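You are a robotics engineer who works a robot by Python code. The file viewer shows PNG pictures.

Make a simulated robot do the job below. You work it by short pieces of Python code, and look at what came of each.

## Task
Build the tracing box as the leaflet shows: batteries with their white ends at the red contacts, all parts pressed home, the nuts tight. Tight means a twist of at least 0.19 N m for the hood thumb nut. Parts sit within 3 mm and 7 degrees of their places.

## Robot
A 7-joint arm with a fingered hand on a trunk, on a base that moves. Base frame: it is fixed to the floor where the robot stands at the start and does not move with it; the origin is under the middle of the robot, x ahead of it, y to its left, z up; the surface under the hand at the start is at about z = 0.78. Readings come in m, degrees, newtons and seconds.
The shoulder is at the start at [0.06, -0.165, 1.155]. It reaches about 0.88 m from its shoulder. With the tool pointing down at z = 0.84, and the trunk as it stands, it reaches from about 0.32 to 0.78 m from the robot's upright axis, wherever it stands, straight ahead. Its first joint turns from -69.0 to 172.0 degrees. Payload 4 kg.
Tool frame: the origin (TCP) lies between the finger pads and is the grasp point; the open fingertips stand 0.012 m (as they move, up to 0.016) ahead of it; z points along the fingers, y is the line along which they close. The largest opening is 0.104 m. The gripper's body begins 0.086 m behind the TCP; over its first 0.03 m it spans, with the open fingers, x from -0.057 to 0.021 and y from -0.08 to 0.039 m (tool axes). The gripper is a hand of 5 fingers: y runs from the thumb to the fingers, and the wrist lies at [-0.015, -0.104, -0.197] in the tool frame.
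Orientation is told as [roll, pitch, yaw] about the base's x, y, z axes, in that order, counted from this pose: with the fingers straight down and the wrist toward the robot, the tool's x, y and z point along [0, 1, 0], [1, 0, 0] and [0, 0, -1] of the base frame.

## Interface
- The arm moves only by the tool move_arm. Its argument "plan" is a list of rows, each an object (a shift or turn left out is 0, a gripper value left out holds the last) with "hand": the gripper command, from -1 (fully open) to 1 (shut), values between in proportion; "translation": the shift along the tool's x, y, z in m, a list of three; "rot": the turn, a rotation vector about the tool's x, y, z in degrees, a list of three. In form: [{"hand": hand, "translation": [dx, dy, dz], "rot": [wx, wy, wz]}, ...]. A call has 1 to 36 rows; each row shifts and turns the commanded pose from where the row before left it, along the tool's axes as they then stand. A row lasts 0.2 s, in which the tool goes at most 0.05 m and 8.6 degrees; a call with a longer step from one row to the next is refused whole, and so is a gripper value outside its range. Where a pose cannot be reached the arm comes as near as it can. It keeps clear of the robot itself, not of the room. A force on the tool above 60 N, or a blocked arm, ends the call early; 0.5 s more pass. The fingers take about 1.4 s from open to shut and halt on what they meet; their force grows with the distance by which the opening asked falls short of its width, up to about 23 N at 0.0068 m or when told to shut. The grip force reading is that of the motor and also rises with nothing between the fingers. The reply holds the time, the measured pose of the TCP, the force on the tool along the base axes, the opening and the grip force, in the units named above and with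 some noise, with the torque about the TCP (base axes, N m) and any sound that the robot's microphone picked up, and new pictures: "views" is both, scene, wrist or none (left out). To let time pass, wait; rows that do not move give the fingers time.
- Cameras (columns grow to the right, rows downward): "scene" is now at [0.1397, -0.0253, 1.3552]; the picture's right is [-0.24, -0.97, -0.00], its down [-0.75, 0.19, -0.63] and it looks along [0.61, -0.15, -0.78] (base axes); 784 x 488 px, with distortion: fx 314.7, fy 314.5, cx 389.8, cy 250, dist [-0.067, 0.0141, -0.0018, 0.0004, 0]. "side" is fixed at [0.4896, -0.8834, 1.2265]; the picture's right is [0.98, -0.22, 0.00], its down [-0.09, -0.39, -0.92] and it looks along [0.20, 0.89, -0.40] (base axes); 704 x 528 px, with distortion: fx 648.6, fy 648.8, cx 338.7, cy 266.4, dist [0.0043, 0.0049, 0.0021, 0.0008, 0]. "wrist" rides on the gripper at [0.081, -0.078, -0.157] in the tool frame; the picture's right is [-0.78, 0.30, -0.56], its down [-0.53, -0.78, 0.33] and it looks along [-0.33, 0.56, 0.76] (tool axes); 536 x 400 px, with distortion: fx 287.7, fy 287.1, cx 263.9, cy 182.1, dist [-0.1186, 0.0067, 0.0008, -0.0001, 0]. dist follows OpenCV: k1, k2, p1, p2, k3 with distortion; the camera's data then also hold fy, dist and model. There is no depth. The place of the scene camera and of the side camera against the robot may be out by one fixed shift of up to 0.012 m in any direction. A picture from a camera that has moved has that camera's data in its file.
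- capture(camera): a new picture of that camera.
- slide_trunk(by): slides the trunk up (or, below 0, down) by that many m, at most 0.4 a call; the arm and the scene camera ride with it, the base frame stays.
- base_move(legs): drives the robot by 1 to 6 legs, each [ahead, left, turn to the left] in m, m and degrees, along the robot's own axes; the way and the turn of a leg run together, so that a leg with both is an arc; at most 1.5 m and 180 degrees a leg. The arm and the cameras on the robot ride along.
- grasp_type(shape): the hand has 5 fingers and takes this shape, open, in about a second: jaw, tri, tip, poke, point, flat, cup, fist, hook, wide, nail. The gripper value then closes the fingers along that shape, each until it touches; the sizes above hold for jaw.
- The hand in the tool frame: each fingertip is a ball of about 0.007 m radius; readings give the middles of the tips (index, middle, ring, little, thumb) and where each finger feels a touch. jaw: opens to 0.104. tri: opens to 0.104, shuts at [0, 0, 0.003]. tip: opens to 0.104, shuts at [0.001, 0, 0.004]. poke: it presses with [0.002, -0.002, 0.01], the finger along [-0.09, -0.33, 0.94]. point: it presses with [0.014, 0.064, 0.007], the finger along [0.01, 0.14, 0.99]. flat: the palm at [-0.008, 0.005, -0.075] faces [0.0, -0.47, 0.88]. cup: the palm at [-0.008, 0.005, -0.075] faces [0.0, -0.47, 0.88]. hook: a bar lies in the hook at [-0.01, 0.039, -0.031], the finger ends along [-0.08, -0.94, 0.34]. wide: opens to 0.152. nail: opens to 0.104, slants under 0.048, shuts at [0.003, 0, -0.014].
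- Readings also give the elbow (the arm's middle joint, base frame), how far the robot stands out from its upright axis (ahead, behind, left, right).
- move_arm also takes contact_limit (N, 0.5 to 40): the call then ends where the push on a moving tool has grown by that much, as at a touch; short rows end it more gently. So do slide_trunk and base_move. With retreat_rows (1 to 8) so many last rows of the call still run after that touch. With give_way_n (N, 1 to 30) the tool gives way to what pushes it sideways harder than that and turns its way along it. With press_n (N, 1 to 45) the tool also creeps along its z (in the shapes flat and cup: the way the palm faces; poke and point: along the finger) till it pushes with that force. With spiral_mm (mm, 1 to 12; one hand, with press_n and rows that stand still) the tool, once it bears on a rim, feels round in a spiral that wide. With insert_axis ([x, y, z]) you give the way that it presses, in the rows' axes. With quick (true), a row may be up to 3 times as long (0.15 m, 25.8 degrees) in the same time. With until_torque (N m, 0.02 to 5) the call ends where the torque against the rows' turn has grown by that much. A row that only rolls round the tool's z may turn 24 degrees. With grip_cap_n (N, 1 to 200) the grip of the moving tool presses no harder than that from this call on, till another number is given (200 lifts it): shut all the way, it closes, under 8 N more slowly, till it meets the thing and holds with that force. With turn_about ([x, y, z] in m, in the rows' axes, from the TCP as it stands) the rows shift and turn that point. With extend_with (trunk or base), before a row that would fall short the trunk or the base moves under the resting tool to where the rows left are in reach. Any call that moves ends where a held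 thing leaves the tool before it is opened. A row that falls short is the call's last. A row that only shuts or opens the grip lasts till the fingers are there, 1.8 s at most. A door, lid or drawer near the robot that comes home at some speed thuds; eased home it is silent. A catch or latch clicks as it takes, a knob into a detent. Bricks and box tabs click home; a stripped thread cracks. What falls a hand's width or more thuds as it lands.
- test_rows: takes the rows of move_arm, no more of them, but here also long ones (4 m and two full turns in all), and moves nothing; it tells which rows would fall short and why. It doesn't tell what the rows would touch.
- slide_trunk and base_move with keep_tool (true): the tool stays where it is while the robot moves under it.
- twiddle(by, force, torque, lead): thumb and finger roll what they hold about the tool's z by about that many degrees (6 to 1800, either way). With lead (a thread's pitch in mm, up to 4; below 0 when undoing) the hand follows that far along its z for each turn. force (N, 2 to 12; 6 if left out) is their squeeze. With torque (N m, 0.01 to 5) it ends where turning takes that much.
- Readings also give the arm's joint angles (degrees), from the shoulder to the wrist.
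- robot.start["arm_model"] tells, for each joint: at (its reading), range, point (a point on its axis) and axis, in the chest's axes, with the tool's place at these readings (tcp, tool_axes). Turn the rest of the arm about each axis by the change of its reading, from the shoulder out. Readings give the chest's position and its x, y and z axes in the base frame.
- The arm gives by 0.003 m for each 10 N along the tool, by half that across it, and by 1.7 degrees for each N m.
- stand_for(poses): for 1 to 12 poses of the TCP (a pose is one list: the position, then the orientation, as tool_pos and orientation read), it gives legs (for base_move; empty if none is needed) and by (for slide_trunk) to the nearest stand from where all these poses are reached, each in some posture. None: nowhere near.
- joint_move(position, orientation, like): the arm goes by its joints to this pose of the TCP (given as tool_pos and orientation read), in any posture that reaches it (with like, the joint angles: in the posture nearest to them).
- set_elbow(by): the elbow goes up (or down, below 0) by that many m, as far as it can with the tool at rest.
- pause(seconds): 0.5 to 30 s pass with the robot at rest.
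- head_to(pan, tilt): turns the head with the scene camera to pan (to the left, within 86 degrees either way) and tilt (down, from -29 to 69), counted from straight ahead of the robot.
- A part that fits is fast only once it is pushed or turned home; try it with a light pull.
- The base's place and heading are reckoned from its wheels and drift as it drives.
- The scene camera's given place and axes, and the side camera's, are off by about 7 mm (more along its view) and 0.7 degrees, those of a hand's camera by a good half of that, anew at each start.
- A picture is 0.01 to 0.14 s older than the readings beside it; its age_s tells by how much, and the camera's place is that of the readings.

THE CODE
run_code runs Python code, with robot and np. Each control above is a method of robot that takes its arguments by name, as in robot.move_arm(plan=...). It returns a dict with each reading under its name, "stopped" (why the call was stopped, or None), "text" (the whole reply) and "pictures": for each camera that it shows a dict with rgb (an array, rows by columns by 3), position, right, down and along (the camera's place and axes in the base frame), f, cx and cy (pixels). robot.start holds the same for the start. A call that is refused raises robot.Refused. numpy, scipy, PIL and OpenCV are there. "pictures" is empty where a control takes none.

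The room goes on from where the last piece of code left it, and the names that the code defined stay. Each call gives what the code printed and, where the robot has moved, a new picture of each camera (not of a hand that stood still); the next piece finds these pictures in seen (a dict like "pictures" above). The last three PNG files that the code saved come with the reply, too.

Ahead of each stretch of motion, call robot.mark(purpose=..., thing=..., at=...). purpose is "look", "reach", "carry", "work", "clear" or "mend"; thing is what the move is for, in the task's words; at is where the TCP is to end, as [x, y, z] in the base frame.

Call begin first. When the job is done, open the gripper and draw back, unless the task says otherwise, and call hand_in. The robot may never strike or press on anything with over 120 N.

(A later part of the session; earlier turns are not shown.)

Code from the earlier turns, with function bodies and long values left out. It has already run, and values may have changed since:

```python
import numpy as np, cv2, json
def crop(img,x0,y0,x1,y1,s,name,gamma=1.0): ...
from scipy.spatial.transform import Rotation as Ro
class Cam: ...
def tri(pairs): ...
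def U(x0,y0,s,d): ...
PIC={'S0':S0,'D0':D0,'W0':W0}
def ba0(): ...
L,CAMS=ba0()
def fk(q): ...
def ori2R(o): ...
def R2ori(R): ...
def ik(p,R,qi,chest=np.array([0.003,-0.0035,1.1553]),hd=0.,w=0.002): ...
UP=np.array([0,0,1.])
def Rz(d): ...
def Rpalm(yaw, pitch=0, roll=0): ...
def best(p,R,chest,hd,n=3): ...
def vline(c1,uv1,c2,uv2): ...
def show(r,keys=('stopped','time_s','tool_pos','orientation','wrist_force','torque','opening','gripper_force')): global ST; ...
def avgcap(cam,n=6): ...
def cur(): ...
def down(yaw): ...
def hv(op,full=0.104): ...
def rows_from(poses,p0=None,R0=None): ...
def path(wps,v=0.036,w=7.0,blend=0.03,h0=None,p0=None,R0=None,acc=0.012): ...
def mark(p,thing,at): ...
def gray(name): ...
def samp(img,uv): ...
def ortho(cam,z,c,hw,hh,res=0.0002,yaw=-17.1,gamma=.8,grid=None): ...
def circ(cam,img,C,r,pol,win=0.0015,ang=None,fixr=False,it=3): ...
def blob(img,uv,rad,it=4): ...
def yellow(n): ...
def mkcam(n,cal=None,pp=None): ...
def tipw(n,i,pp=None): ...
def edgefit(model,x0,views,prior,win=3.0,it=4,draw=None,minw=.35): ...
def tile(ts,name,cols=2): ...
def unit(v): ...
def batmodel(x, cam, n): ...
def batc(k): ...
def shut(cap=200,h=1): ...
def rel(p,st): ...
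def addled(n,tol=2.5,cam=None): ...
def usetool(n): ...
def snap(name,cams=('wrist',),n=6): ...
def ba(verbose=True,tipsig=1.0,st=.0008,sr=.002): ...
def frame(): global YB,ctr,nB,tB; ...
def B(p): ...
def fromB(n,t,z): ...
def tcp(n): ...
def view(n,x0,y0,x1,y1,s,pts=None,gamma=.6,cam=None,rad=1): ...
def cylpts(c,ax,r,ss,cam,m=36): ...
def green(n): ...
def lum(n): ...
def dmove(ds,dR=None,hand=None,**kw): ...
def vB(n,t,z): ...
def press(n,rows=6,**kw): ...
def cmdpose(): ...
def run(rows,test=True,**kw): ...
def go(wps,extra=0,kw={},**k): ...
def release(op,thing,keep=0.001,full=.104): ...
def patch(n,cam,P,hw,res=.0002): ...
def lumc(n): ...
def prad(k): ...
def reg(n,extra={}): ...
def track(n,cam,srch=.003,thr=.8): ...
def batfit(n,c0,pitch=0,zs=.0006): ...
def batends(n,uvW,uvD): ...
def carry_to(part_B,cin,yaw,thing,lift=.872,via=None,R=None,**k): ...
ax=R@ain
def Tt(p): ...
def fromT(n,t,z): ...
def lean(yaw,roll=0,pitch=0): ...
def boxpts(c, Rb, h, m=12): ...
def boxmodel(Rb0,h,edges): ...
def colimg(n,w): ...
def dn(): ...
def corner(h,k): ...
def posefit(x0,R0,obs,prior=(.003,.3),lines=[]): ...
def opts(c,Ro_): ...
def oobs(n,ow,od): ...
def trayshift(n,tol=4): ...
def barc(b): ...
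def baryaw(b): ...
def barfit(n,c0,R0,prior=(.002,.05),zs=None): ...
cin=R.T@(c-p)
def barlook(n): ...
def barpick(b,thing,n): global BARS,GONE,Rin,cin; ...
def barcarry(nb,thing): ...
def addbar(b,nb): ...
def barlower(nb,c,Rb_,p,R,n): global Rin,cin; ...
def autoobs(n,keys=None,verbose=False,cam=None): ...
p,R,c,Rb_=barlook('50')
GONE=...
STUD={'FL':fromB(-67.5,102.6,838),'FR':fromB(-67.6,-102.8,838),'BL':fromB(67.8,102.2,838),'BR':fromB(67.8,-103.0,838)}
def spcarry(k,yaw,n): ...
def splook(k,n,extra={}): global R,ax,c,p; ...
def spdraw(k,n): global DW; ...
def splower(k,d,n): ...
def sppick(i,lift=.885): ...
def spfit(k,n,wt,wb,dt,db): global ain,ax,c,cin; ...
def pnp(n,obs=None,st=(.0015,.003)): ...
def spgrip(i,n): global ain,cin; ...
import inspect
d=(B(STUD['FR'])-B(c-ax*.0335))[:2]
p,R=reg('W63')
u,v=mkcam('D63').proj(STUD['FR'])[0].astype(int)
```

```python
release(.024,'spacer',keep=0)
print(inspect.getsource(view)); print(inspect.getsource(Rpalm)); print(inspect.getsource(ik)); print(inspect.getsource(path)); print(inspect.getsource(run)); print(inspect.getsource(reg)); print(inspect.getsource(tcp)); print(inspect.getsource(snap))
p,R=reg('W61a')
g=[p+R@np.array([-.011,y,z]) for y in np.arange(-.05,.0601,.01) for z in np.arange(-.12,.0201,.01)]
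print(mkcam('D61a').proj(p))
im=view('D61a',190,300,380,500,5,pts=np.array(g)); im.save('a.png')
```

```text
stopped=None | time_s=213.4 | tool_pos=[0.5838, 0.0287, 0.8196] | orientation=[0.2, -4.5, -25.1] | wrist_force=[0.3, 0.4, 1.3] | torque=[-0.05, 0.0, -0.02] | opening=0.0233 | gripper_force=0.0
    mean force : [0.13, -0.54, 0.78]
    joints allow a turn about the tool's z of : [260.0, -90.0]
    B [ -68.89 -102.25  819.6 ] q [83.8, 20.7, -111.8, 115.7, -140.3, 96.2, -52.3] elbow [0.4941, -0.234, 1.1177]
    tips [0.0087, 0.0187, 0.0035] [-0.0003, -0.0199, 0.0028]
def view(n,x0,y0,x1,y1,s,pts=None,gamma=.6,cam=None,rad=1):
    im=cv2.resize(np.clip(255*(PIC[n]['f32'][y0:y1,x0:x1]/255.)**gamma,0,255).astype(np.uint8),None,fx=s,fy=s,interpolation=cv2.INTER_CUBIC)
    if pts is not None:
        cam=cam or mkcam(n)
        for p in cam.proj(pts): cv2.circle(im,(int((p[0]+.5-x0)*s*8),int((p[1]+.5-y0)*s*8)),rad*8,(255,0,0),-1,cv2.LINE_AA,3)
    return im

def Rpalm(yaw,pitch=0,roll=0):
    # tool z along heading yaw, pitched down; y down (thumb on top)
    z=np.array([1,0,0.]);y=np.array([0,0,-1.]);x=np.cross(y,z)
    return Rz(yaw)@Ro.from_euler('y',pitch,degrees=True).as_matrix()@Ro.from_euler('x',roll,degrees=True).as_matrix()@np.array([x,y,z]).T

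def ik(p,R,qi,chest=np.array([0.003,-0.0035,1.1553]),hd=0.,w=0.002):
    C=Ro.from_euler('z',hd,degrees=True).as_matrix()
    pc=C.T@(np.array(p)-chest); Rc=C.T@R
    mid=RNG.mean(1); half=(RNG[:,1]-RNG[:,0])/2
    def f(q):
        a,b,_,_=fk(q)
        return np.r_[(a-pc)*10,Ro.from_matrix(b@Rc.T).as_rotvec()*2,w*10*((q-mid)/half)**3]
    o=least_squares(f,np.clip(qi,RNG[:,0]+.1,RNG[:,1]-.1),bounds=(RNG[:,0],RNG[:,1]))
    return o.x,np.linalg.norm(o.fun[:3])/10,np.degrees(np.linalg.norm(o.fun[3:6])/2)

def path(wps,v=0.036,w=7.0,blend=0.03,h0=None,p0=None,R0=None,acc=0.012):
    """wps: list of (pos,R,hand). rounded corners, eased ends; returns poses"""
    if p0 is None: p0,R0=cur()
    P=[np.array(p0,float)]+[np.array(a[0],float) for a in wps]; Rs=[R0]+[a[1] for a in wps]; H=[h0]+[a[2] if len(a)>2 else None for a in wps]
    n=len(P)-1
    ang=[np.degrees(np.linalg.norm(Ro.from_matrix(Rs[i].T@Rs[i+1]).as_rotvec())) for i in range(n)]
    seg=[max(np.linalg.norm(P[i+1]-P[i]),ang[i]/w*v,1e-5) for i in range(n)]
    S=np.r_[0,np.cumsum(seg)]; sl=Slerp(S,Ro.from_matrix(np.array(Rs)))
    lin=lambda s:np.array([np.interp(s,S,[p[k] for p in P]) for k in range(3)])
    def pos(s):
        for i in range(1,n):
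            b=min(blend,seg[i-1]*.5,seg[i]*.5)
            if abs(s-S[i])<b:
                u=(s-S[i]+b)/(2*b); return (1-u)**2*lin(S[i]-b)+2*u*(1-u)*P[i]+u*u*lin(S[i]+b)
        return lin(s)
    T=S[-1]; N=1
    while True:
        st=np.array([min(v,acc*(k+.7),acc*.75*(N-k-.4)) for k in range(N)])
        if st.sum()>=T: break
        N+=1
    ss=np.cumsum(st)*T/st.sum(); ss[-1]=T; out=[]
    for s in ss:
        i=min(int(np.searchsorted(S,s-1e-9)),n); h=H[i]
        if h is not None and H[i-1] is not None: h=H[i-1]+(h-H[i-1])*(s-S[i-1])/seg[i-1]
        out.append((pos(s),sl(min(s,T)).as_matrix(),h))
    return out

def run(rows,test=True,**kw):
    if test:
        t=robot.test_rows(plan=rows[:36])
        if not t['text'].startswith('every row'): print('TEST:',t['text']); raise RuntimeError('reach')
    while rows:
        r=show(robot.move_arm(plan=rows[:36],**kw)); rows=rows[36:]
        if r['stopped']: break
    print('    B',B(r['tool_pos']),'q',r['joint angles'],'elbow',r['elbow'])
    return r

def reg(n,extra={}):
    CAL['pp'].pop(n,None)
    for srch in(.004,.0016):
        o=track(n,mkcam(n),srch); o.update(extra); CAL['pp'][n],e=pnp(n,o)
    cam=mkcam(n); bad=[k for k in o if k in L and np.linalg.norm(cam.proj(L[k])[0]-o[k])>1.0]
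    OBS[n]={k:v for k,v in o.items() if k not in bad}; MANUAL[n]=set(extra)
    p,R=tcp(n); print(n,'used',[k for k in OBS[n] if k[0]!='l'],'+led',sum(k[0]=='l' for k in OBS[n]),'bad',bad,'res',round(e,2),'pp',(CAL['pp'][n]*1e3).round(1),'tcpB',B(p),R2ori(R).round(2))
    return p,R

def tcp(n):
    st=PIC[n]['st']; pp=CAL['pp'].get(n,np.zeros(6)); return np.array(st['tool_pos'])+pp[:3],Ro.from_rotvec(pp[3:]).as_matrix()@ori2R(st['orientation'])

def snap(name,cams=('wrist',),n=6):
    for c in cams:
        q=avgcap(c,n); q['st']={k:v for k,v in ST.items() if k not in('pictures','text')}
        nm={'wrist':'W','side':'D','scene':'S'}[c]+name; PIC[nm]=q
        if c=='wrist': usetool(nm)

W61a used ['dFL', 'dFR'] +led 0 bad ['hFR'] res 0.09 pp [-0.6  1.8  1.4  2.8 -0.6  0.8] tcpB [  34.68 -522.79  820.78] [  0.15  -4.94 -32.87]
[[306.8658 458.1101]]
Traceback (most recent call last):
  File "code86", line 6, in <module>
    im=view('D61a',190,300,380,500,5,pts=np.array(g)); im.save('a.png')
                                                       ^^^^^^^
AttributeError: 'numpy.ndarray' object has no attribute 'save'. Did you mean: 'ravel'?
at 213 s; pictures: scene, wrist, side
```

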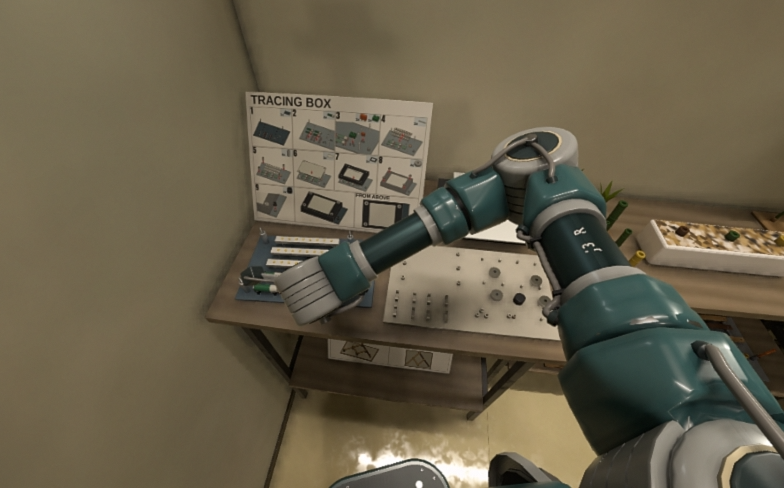

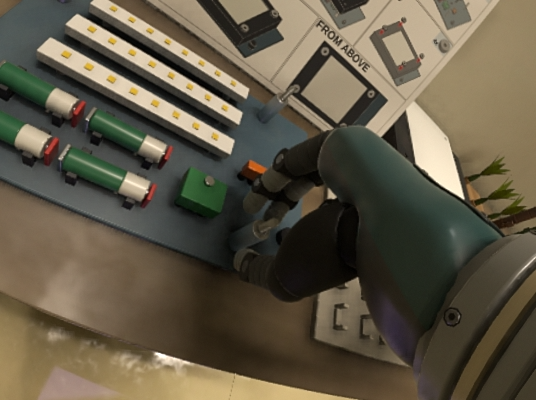

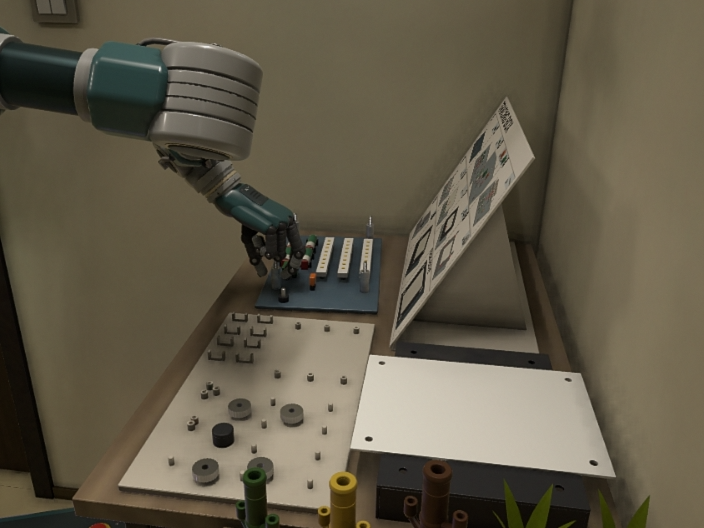

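```python
def grid(n,x=-.011,s=5,hw=(110,50,140,30)):
    p,R=tcp('W'+n) if 'W'+n in PIC else (np.array(PIC['D'+n]['st']['tool_pos']),ori2R(PIC['D'+n]['st']['orientation']))
    g=[p+R@np.array([x,y,z]) for y in np.arange(-.05,.0601,.01) for z in np.arange(-.10,.0201,.01)]
    g+=[p+R@np.array([x,0,z]) for z in np.arange(-.1,.02,.002)]+[p+R@np.array([x,y,0]) for y in np.arange(-.05,.06,.002)]
    u,v=mkcam('D'+n).proj(p)[0].astype(int)
    return view('D'+n,max(u-hw[0],0),max(v-hw[2],0),u+hw[1],v+hw[3],s,pts=np.array(g))
tile([grid('61a',s=5,hw=(70,70,120,30)),grid('59',s=8,hw=(45,45,75,20))],'a.png')
for k,v in PIC.items():
    if k[0]=='D' and 'st' in v: print(k,v['st'].get('opening'),v['st']['orientation'],np.round(v['st']['fingertips'][2],3),end=' | ')
print(robot.start['arm_model'])
```

```text
D1 0.0979 [0.1, 0.1, 0.0] [-0.025 -0.008 -0.051] | D2 0.0183 [0.2, 0.3, -20.8] [-0.025 -0.008 -0.054] | D5 0.0045 [-0.3, -0.1, -17.3] [-0.025 -0.006 -0.066] | D6 0.0044 [-0.3, 0.0, -17.3] [-0.025 -0.006 -0.066] | D7 0.0045 [0.0, -0.2, -17.4] [-0.025 -0.006 -0.066] | D10 0.0072 [0.3, 0.1, -17.3] [-0.026 -0.004 -0.066] | D11 0.0076 [0.6, -0.3, -17.4] [-0.026 -0.004 -0.066] | D12 0.0075 [-13.0, 0.2, -17.3] [-0.026 -0.004 -0.066] | D13 0.0075 [-2.4, 0.0, -17.3] [-0.026 -0.004 -0.066] | D14 0.0075 [-2.5, 0.0, -17.2] [-0.026 -0.004 -0.066] | D16 0.0073 [0.1, -0.1, -17.4] [-0.025 -0.005 -0.065] | D17 0.0078 [0.1, -0.1, -17.3] [-0.025 -0.004 -0.065] | D19 0.0102 [0.0, 0.2, -21.3] [-0.025 -0.006 -0.065] | D20 0.0102 [0.1, -0.3, -17.3] [-0.024 -0.005 -0.066] | D21 0.0102 [0.1, -0.3, -17.3] [-0.024 -0.005 -0.066] | D24 0.0181 [-11.6, 0.1, -17.2] [-0.024 -0.005 -0.065] | D25 0.0181 [-11.6, 0.1, -17.2] [-0.024 -0.005 -0.065] | D26 0.0181 [-11.5, 0.0, -17.3] [-0.024 -0.005 -0.065] | D29 0.0011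 [-11.3, 0.0, -17.1] [-0.026 -0.003 -0.066] | D30 0.001 [-10.1, 2.1, 8.4] [-0.026 -0.003 -0.066] | D31 0.0029 [-10.1, 2.1, 8.4] [-0.026 -0.003 -0.066] | D32 0.0028 [-10.1, 2.1, 8.4] [-0.026 -0.003 -0.066] | D33 0.0021 [-11.5, -1.9, -22.8] [-0.026 -0.003 -0.066] | D34 0.0022 [-11.4, -2.2, -16.3] [-0.026 -0.003 -0.066] | D35 0.0029 [-11.3, -2.5, -16.4] [-0.026 -0.003 -0.066] | D39 0.0123 [0.2, -0.1, -17.3] [-0.025 -0.004 -0.064] | D40 0.0122 [-0.4, -0.1, -16.5] [-0.025 -0.004 -0.064] | D41 0.0126 [0.0, -0.1, -16.6] [-0.025 -0.004 -0.064] | D42 0.0126 [0.0, -0.5, -16.6] [-0.025 -0.005 -0.066] | D44 0.0112 [0.1, -5.8, -16.9] [-0.025 -0.005 -0.066] | D45 0.0112 [0.1, -5.8, -16.4] [-0.025 -0.005 -0.066] | D46 0.0114 [0.4, -6.2, -16.3] [-0.025 -0.005 -0.066] | D48 0.0124 [0.2, -6.4, -17.0] [-0.025 -0.004 -0.066] | D49 0.0124 [0.1, -6.2, -16.2] [-0.025 -0.004 -0.066] | D50 0.0118 [0.4, -6.7, -16.3] [-0.025 -0.004 -0.066] | D51 0.0202 [0.0, -5.0, -33.0] [-0.026 -0.007 -0.055] | D53 0.0031 [0.0, -5.1, 9.8] [-0.025 -0.003 -0.066] | D54 0.0051 [0.0, -5.1, 9.8] [-0.025 -0.003 -0.066] | D56 0.0062 [0.2, -5.1, 10.1] [-0.026 -0.004 -0.065] | D57 0.0056 [0.2, -5.1, 10.1] [-0.026 -0.004 -0.065] | D59 0.006 [-0.3, -5.1, -25.1] [-0.026 -0.005 -0.066] | D60 0.0066 [-0.3, -5.1, -25.1] [-0.026 -0.005 -0.066] | D61a 0.0228 [0.0, -5.0, -32.9] [-0.025 -0.007 -0.054] | D62 0.008 [0.2, -4.7, -25.1] [-0.025 -0.004 -0.066] | D63 0.0084 [0.2, -4.7, -25.1] [-0.025 -0.004 -0.066] | {'at': [74.88, 47.43, -52.66, 122.36, -120.81, 102.14, -119.87], 'range': [[-66.0, 170.0], [-23.0, 147.0], [-147.0, 147.0], [2.0, 144.0], [-164.0, 164.0], [-115.0, 115.0], [-172.0, 172.0]], 'point': [[0.0572, -0.0919, 0.0003], [0.0572, -0.1619, 0.0005], [0.1238, -0.2371, -0.0172], [0.2938, -0.4017, -0.0497], [0.3393, -0.3214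, -0.001], [0.3959, -0.1365, 0.0988], [0.4292, -0.1367, 0.055]], 'axis': [[0.0, -1.0, 0.0026], [-0.2586, -0.0026, -0.966], [0.6534, -0.737, -0.173], [-0.226, -0.408, 0.8846], [0.2604, 0.8497, 0.4585], [-0.6905, 0.4958, -0.5267], [0.605, -0.0034, -0.7963]], 'slides': [False, False, False, False, False, False, False], 'tcp': [0.5011, -0.1223, -0.0981], 'tool_axes': [[0.0001, 1.0, -0.0042], [1.0, -0.0001, 0.0039], [0.0039, -0.0042, -1.0]]}
at 213 s; pictures: a.png
```

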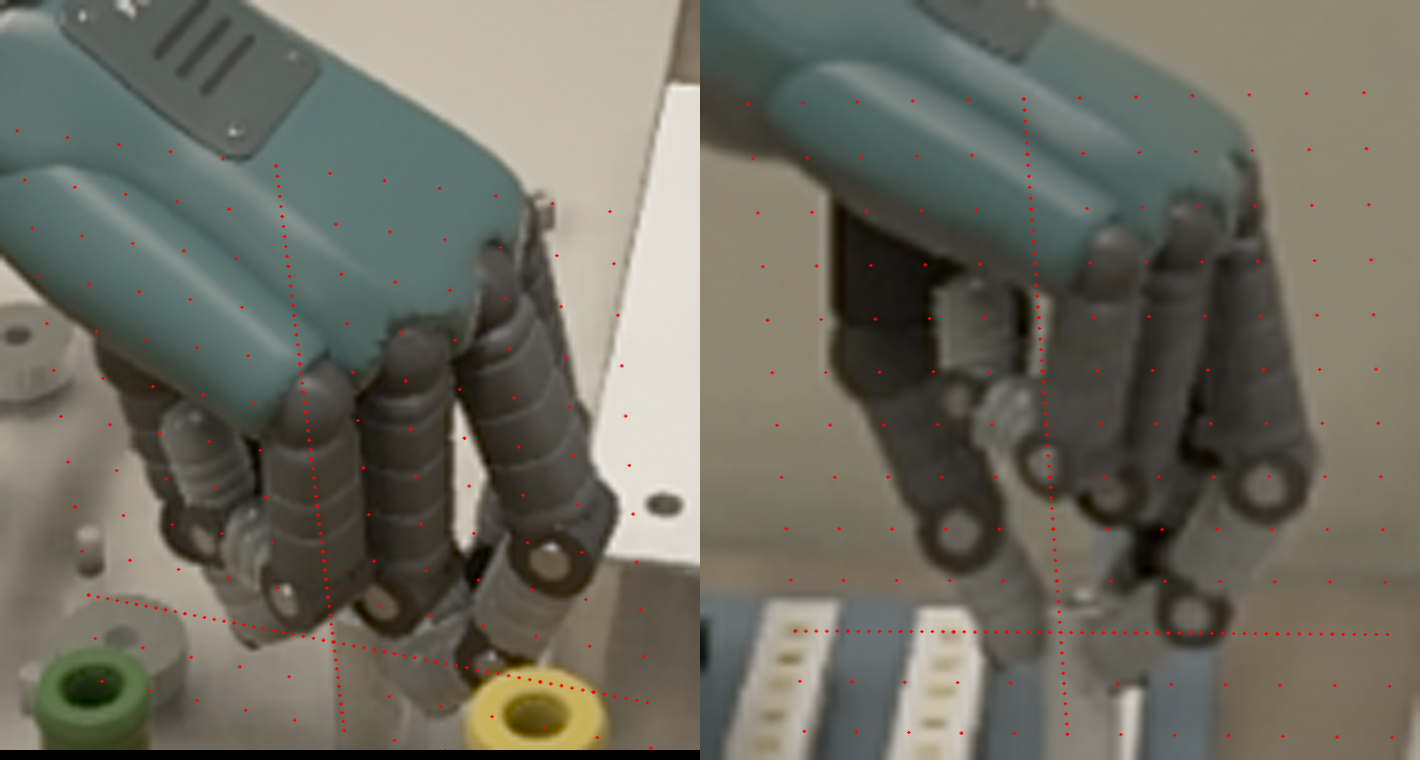

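```python
for k in L:
    if k[0]!='l': print(k,Tt(L[k]),end='; ')
print(); print(GONE)
snap('64',('side','scene'))
pts=[fromT(n,t,z) for n,t,z in [(704,10,822.3),(703.5,-160,822.3),(732,-198,819),(732,-198,785),(732,48.5,819),(911.5,-198,819),(911.5,-198,785)]]
for i in '1234':
    q=Tt(L['sp'+i]); pts+= [fromT(q[0],q[1],789),fromT(q[0],q[1],797)]
tile([view('D64',270,330,450,528,5,pts=np.array(pts)),view('W61a',0,0,300,330,3,pts=np.array(pts))],'a.png')
```

```text
bBL [658.04 449.67 788.35]; bBR [671.43 243.96 788.41]; bFR [535.46 235.13 789.23]; cBL [677.69 470.77 787.15]; cBR [697.02 185.46 787.12]; cFL [500.12 459.35 787.68]; cFR [519.54 173.3  786.66]; dBL [925.34  -6.56 822.03]; dBR [ 925.21 -142.7   822.24]; dFL [719.31  -6.35 822.35]; dFR [ 718.88 -142.15  822.54]; dcBL [941.43   9.21 821.95]; dcBR [ 940.29 -159.43  823.47]; dcFL [704.13  10.34 821.53]; dcFR [ 703.49 -159.56  823.38]; gdot [536.09 -47.26 812.04]; hBL [890.04  27.76 819.67]; hBR [ 889.84 -177.59  819.58]; hFL [754.63  28.72 819.44]; hFR [ 753.71 -177.1   819.78]; hcBL [911.7   48.48 819.16]; hcBR [ 911.18 -198.74  817.56]; hcFR [ 732.29 -197.52  817.97]; knob [ 567.89 -126.11  803.87]; n1 [572.14 -80.65 800.98]; n2 [630.05 -81.27 800.87]; n3 [ 567.54 -179.99  801.05]; n4 [ 618.61 -170.21  800.94]; sL1 [591.1 402.1 796.5]; sL2 [624.95 404.39 796.31]; sL3 [658.72 406.64 796.34]; sR1 [598.97 282.71 796.42]; sR2 [632.72 285.   796.32]; sR3 [666.7  287.43 796.17]; shaft [556.93 193.84 807.52]; sp1 [668.37 -58.19 822.59]; sp2 [668.08 -97.89 822.45]; sp3 [ 667.9  -138.15  822.42]; sp4 [ 667.86 -177.95  822.36]; tBL [657.45 448.59 838.05]; tBR [671.27 244.16 837.76]; tFL [522.84 440.5  838.4 ]; tFR [536.11 235.43 838.43]; trBL [699.42 146.09 787.67]; trFL [491.79 146.8  788.22]; trFR [ 490.53 -201.23  788.87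]; batFL [515.63 112.44 795.77]; batBL [552.04 111.95 795.81]; batFR [515.65  45.36 795.72]; batBR [551.88  45.58 795.48]; mFL [526.82 404.91 789.29]; pFL [528.55 387.74 789.25]; mBL [558.61 407.09 788.96]; pBL [560.73 390.54 788.09]; mFR [530.78 343.13 789.33]; pFR [532.66 325.97 789.4 ]; mBR [562.69 345.34 789.13]; pBR [564.66 328.42 789.09]; f1 [591.25 247.49 796.64]; f2 [591.42 237.29 796.75]; g1 [543.84 285.69 796.42]; g2 [555.2  277.54 796.65]; g3 [545.05 268.01 796.45]; bFL [522.51 440.95 787.69]; kBL [556.77 424.86 803.68]; kFL [526.05 422.09 803.5 ]; rFL [528.71 369.19 805.22]; rFR [533.01 307.92 805.1 ]; GBL [541.67 -33.08 809.52]; GBR [541.4  -61.48 809.91]; GFL [518.66 -33.13 809.4 ]; GFR [518.72 -61.68 809.66]; GbFL [517.86 -31.33 800.23]; OBL [533.8  -98.19 809.82]; OBR [ 533.64 -116.52  809.45]; OFL [526.74 -98.15 809.47]; xl2e [637.29  49.   806.61]; xl3f [677.27  32.34 806.46]; xsp1 [670.19 -57.45 822.7 ]; xl1c [597.52  82.11 806.55]; xl2f [637.34  32.33 806.51]; xl1h [597.14  -0.67 806.68]; xl3c [677.38  82.08 806.47]; xl1e [597.41  49.04 806.61]; xl1f [597.31  32.46 806.66]; xl3b [677.52  98.63 806.38]; xn1 [573.46 -79.59 801.02]; xl2h [637.17  -0.58 806.28]; xsp2 [669.77 -97.13 822.55]; xn3 [ 568.54 -178.86  801.06]; xsp4 [ 669.29 -177.13  822.43]; xl2g [637.22  15.88 806.6 ]; xl3a [677.52 115.2  806.4 ]; xl2d [637.42  65.53 806.57]; xl2c [637.45  82.11 806.52]; xl1g [597.24  15.99 806.62]; xl3g [677.25  15.81 806.5 ]; xsp3 [ 669.46 -137.36  822.51]; xl1b [597.53  98.71 806.58]; xl2b [637.57  98.67 806.44]; xl1d [597.52  65.57 806.55]; xl2a [637.61 115.27 806.45]; xn4 [ 619.62 -169.24  801.  ]; xl1a [597.61 115.3  806.56]; xl3h [677.05  -0.75 806.44]; xl3d [677.36  65.47 806.43]; xn2 [631.33 -80.39 800.96]; xl3e [677.34  48.9  806.47]; xknob [ 569.07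 -125.    803.89]; xtrFL [491.86 146.88 788.26]; xtrBL [699.35 146.28 787.9 ]; xtrFR [ 490.82 -200.97  788.81]; 
{'l3f', 'l2e', 'f2', 'sp1', 'sL1', 'l3c', 'l1f', 'l1e', 'l1h', 'pBR', 'l3b', 'l2h', 'mFL', 'sp4', 'l2g', 'g2', 'sR2', 'l2d', 'l3g', 'l2c', 'mFR', 'l1g', 'sp3', 'sR1', 'l2b', 'l2a', 'l1a', 'g1', 'l3d', 'n2', 'l3e', 'l1c', 'l2f', 'mBR', 'n1', 'sp2', 'g3', 'n3', 'pFL', 'mBL', 'l3a', 'sL3', 'pBL', 'f1', 'l1b', 'l1d', 'n4', 'l3h', 'sR3', 'sL2', 'pFR'}
at 213 s; pictures: a.png
```

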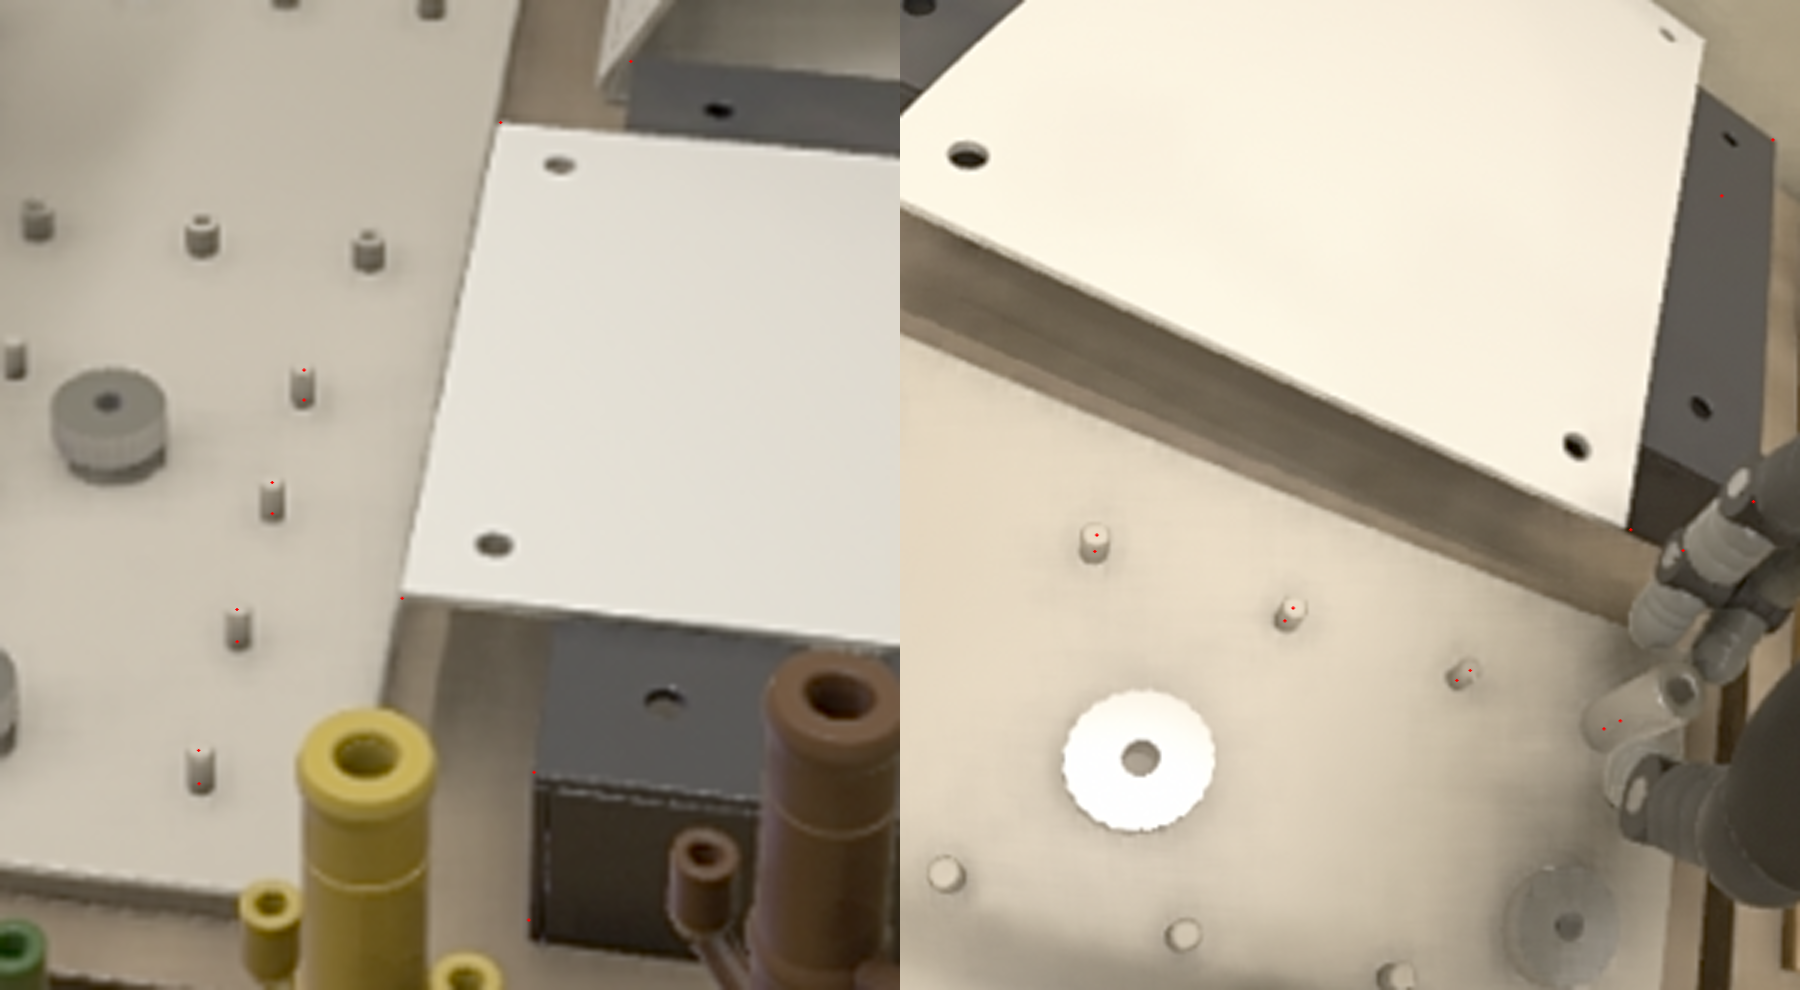

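```python
Ry=lambda a:Ro.from_euler('y',a,degrees=True).as_matrix()
Rx=lambda a:Ro.from_euler('x',a,degrees=True).as_matrix()
YT=-21.0
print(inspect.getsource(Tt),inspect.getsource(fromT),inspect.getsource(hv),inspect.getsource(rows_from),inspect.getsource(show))
def Rpl(head,pitch,roll=0,yaw=-15): return Rz(head)@Ry(pitch)@Rx(roll)@Rpalm(yaw)
def hand_model(o):
    yt=.007+o/2; S={}
    for nm,x,dy,dz,dp in(('i',.006,0,.004,0),('m',-.011,0,.004,0),('r',-.027,.001,0,-.004),('l',-.042,.003,-.013,-.012)):
        S[nm]=([x,yt+dy,dz],.007); S[nm+'D']=([x,yt+dy+.015+dp*.4,dz-.008+dp*.4],.0075); S[nm+'P']=([x,.033+.75*yt+dp,-.031+dp*.5],.0095); S[nm+'M']=([x,.031+dp,-.08],.011)
    S['t']=([0,-yt-.001,.003],.007); S['tD']=([0,-yt-.012,-.019],.008); S['cam']=([.081,-.078,-.157],.03); S['wr']=([-.015,-.104,-.197],.05)
    return {k:(np.array(v[0]),v[1]) for k,v in S.items()}
Rg=Rpl(YT,45); hm=hand_model(.018)
pg=fromT(729,-108,823.5)
for k,(v,r) in hm.items(): print(k,Tt(pg+Rg@v),'top/bot',round((pg+Rg@v)[2]*1e3+r*1e3,1),round((pg+Rg@v)[2]*1e3-r*1e3,1))
p0,R0=cur(); rv=Ro.from_matrix(R0.T@Rg).as_rotvec(); print(np.degrees(rv),np.degrees(np.linalg.norm(rv)))
q=np.array(ST['joint angles']); print(ST['chest'] if 'chest' in ST else [k for k in ST])
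```

```text
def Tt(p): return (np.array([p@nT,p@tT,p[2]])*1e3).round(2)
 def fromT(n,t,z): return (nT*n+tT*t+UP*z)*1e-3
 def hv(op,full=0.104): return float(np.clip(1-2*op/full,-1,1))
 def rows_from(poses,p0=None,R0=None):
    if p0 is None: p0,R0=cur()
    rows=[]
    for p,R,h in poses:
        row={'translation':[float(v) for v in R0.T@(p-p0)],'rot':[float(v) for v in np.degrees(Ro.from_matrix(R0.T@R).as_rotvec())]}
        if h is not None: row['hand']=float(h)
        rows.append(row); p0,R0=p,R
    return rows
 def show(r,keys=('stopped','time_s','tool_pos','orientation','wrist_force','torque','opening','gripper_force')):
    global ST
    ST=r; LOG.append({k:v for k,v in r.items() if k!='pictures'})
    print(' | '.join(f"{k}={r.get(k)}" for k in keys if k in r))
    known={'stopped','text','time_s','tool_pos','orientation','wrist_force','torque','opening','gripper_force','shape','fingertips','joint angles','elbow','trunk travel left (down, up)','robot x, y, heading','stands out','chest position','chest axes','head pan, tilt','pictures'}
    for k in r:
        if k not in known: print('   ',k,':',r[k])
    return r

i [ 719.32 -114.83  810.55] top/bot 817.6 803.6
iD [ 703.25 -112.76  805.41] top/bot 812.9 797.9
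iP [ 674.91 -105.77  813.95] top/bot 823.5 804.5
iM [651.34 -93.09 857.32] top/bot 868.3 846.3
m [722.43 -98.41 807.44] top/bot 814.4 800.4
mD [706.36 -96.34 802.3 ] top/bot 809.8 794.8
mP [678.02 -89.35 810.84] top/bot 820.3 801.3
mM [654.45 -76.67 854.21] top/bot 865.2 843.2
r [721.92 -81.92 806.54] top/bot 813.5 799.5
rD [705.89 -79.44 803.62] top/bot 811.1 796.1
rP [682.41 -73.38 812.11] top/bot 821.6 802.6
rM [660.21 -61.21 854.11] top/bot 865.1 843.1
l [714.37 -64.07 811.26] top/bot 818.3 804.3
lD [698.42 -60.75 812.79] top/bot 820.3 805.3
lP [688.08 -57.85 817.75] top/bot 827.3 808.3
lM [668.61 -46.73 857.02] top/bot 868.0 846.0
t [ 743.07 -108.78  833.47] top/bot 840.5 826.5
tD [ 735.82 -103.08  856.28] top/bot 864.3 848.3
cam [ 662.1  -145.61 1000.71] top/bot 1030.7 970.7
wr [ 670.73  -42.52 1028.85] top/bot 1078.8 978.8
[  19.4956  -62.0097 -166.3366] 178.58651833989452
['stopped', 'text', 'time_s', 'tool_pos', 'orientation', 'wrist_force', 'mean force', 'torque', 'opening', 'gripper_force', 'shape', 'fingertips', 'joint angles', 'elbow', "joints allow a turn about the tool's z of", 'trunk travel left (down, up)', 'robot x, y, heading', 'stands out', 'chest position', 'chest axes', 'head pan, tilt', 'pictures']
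at 213 s; pictures: none, as the robot has not moved
```

```python
print(ST['chest position'],ST['chest axes'],ST['trunk travel left (down, up)'])
def halfway(R0,R1,f=.5,long=False):
    rv=Ro.from_matrix(R0.T@R1).as_rotvec(); a=np.linalg.norm(rv)
    if long: rv=rv/a*(a-2*np.pi)
    return R0@Ro.from_rotvec(rv*f).as_matrix()
def ikpath(poses,q=None,every=3):
    q=np.array(ST['joint angles']) if q is None else q; ch=np.array(ST['chest position'])
    for i,(p,R,*_) in enumerate(poses):
        q,e1,e2=ik(p,R,q,chest=ch)
        if i%every==0 or i==len(poses)-1: print(i,Tt(p),q.round(0),round(e1*1e3,1),round(e2,1))
    return q
p0,R0,_=cmdpose()
pl=np.r_[p0[:2],.885]
pre=fromT(694,-108,826)
wps=[(pl,R0),(fromT(600,60,930),halfway(R0,Rg,.45,True)),(fromT(660,-108,880),halfway(R0,Rg,.95,True)),(pre,Rg)]
P=path(wps,p0=p0,R0=R0,w=8,blend=.04)
print(len(P)); q1=ikpath(P)
print(robot.test_rows(plan=rows_from([(a,b,None) for a,b in wps],p0,R0))['text'])
# carry
Rc=Rpl(YT,0); Rp=Rpl(YB+90,0)
w2=[(pg,Rg),(fromT(719,-108,852),Rc),(fromT(700,-108,890),Rc),(fromT(600,-20,890),Rpl(YT+45,0)),(fromB(33,-99,890),Rp),(fromB(33,-99,850),Rp),(fromB(33,-99,832),Rpl(YB+90,30))]
P2=path(w2,p0=pre,R0=Rg); q2=ikpath(P2,q1)
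print(robot.test_rows(plan=rows_from([(a,b,None) for a,b in wps+w2],p0,R0))['text'])
```

```text
[0.1132, 0.0339, 1.1574] [[1.0, -0.0014, -0.0026], [0.0014, 1.0, 0.0015], [0.0026, -0.0015, 1.0]] [-0.653, 0.257]
29
0 [533.45 236.3  826.86] [  96.   16. -123.  116. -132.   88.  -44.] 0.0 0.0
3 [538.64 222.55 888.35] [ 106.   18. -122.  122. -123.   88.  -39.] 0.0 0.0
6 [557.69 172.09 901.39] [ 109.   24. -125.  126. -120.   92.  -18.] 0.0 0.0
9 [576.76 121.56 914.29] [ 110.   31. -126.  128. -117.   94.   -0.] 0.0 0.0
12 [595.78  71.15 926.74] [ 111.   40. -125.  128. -114.   97.   14.] 0.0 0.0
15 [612.1   26.11 919.91] [ 107.   49. -122.  126. -113.   98.   29.] 0.0 0.0
18 [627.58 -17.23 907.02] [ 101.   57. -115.  123. -113.   98.   42.] 0.0 0.0
21 [643.06 -60.57 894.12] [  93.   65. -107.  119. -112.   95.   54.] 0.0 0.0
24 [ 659.99 -102.35  878.49] [  84.   71.  -97.  113. -110.   90.   65.] 0.0 0.0
27 [ 691.19 -108.    830.46] [  75.   67.  -93.  102. -112.   82.   69.] 0.0 0.0
28 [ 694. -108.  826.] [  75.   67.  -93.  101. -112.   81.   69.] 0.0 0.0
every row is in reach
fingertips at the last pose, as now bent (base frame): [[0.594, -0.354, 0.811], [0.603, -0.339, 0.808], [0.596, -0.303, 0.866], [0.599, -0.291, 0.867], [0.624, -0.356, 0.838]]
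0 [ 702.11 -108.    825.42] [  75.   66.  -93.  100. -111.   81.   68.] 0.0 0.0
3 [ 726.45 -108.    830.76] [  71.   67.  -90.  102. -124.   76.   75.] 0.0 0.0
6 [ 721.94 -108.    843.63] [  60.   71.  -86.  113. -152.   73.   93.] 0.0 0.0
9 [ 702.71 -106.96  882.21] [ 104.   66. -142.  122. -164.   73.  122.] 0.1 0.1
12 [657.43 -70.54 890.  ] [ -16.   39.    9.  132. -164.   69.   36.] 5.3 4.0
15 [612.29 -30.79 890.  ] [ -21.   20.   19.  137. -151.   66.   -0.] 0.0 0.0
18 [610.26  55.39 890.  ] [ -15.   34.    6.  133. -139.   60.   -3.] 0.0 0.0
21 [624.34 158.93 890.  ] [  12.   53.  -27.  121. -126.   46.   -1.] 0.0 0.0
24 [636.17 245.84 873.21] [  47.   52.  -66.  105. -104.   34.  -17.] 0.0 0.0
27 [636.19 245.98 840.53] [  56.   48.  -75.  104. -115.   47.   -5.] 0.0 0.0
30 [636.19 245.98 832.61] [  67.   44.  -85.  103. -116.   58.    1.] 0.0 0.0
31 [636.19 245.98 832.  ] [  68.   44.  -86.  103. -116.   59.    1.] 0.0 0.0
would fall short: row 8, 9 (row 8: joint 3, 5 at its end (1 is at the shoulder); short by 0.128 m and 44.0 degrees; another posture of the arm reaches the last pose; with extend_with the robot looks for a place from which the rows are in reach)
fingertips at the last pose, as now bent (base frame): [[0.689, -0.009, 0.815], [0.674, 0.0, 0.812], [0.634, -0.023, 0.863], [0.622, -0.021, 0.864], [0.687, 0.013, 0.848]]
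at 213 s; pictures: scene, wrist, side
```

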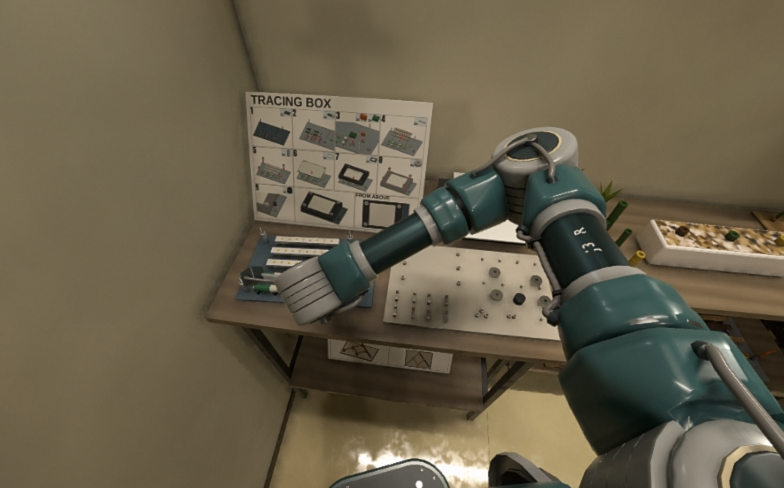

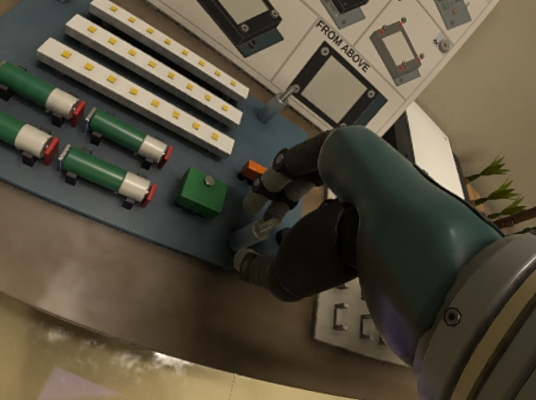

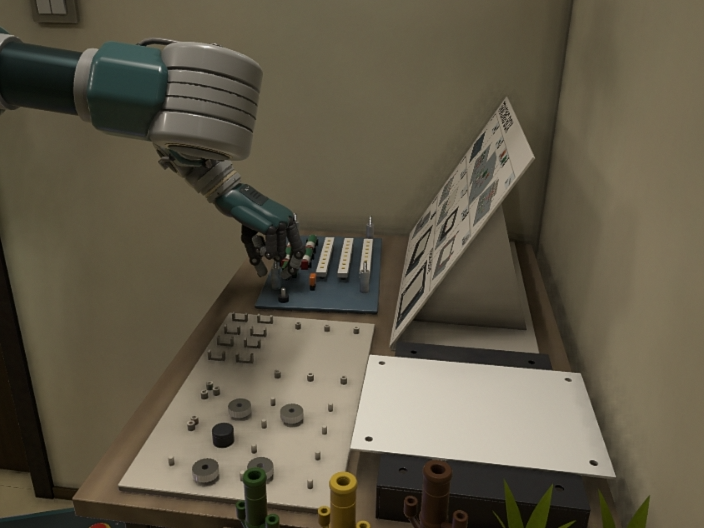

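```python
def tst(w,sh=np.zeros(3),short=True):
    p0,R0,_=cmdpose()
    t=robot.test_rows(plan=rows_from([(a[0]-sh,a[1],None) for a in w],p0,R0))['text'].split('\n')[0]
    return t[:150] if short else t
for dz in (0,-.04,-.08,-.12):
  for yaw in (-15,0):
    for pit in (0,-10):
        Rg_=Rpl(YT,45,0,yaw)
        w1=[(pl,R0),(fromT(600,60,930),halfway(R0,Rg_,.45,Ro.from_matrix(R0.T@Rg_).as_rotvec()[2]<0)),(pre,Rg_)]
        w2=[(pg,Rg_),(fromT(719,-108,852),Rpl(YT,0,0,yaw)),(fromT(715,-108,875),Rpl(YT,pit,0,yaw)),(fromT(690,-40,890),Rpl(YT+35,pit,0,yaw)),(fromT(600,80,890),Rpl(YT+70,pit,0,yaw)),(fromB(33,-99,890),Rpl(YB+90,pit,0,yaw)),(fromB(33,-99,850),Rpl(YB+90,0,0,yaw)),(fromB(33,-99,832),Rpl(YB+90,30,0,yaw))]
        print(dz,yaw,pit,tst(w1+w2,np.array([0,0,dz])))
```

```text
0 -15 0 would fall short: row 7, 8, 9 (row 7: joint 3, 5 at its end (1 is at the shoulder); short by 0.065 m and 32.0 degrees; another posture of the arm reac
0 -15 -10 would fall short: row 6, 7, 8, 9, 10, 11 (row 6: joint 5 at its end (1 is at the shoulder); short by 0.024 m and 12.0 degrees; another posture of the 
0 0 0 would fall short: row 5, 6, 7 (row 5: joint 5 at its end (1 is at the shoulder); short by 0.004 m and 7.0 degrees; another posture of the arm reaches 
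0 0 -10 would fall short: row 5, 6, 7, 11 (row 5: joint 5 at its end (1 is at the shoulder); short by 0.004 m and 7.0 degrees; another posture of the arm reac
-0.04 -15 0 would fall short: row 7 (row 7: joint 3, 5 at its end (1 is at the shoulder); short by 0.044 m and 21.0 degrees; another posture of the arm reaches th
-0.04 -15 -10 would fall short: row 6, 7, 8, 9, 10 (row 6: joint 3, 5 at its end (1 is at the shoulder); short by 0.015 m and 7.0 degrees; another posture of the ar
-0.04 0 0 would fall short: row 5, 10, 11 (row 5: joint 5 at its end (1 is at the shoulder); short by 0.002 m and 3.0 degrees; another posture of the arm reache
-0.04 0 -10 would fall short: row 5, 6, 7, 8 (row 5: joint 5 at its end (1 is at the shoulder); short by 0.002 m and 3.0 degrees; another posture of the arm reach
-0.08 -15 0 every row is in reach
-0.08 -15 -10 would fall short: row 6, 7, 8, 9 (row 6: joint 3, 5 at its end (1 is at the shoulder); short by 0.007 m and 4.0 degrees; another posture of the arm re
-0.08 0 0 every row is in reach
-0.08 0 -10 would fall short: row 6, 7, 8 (row 6: joint 5 at its end (1 is at the shoulder); short by 0.021 m and 9.0 degrees; another posture of the arm reaches 
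-0.12 -15 0 every row is in reach
-0.12 -15 -10 would fall short: row 7, 11 (row 7: joint 3, 5 at its end (1 is at the shoulder); short by 0.066 m and 32.0 degrees; another posture of the arm reache
-0.12 0 0 every row is in reach
-0.12 0 -10 would fall short: row 6 (row 6: joint 5 at its end (1 is at the shoulder); short by 0.009 m and 4.0 degrees; another posture of the arm reaches the la
at 213 s; pictures: scene, wrist, side
```

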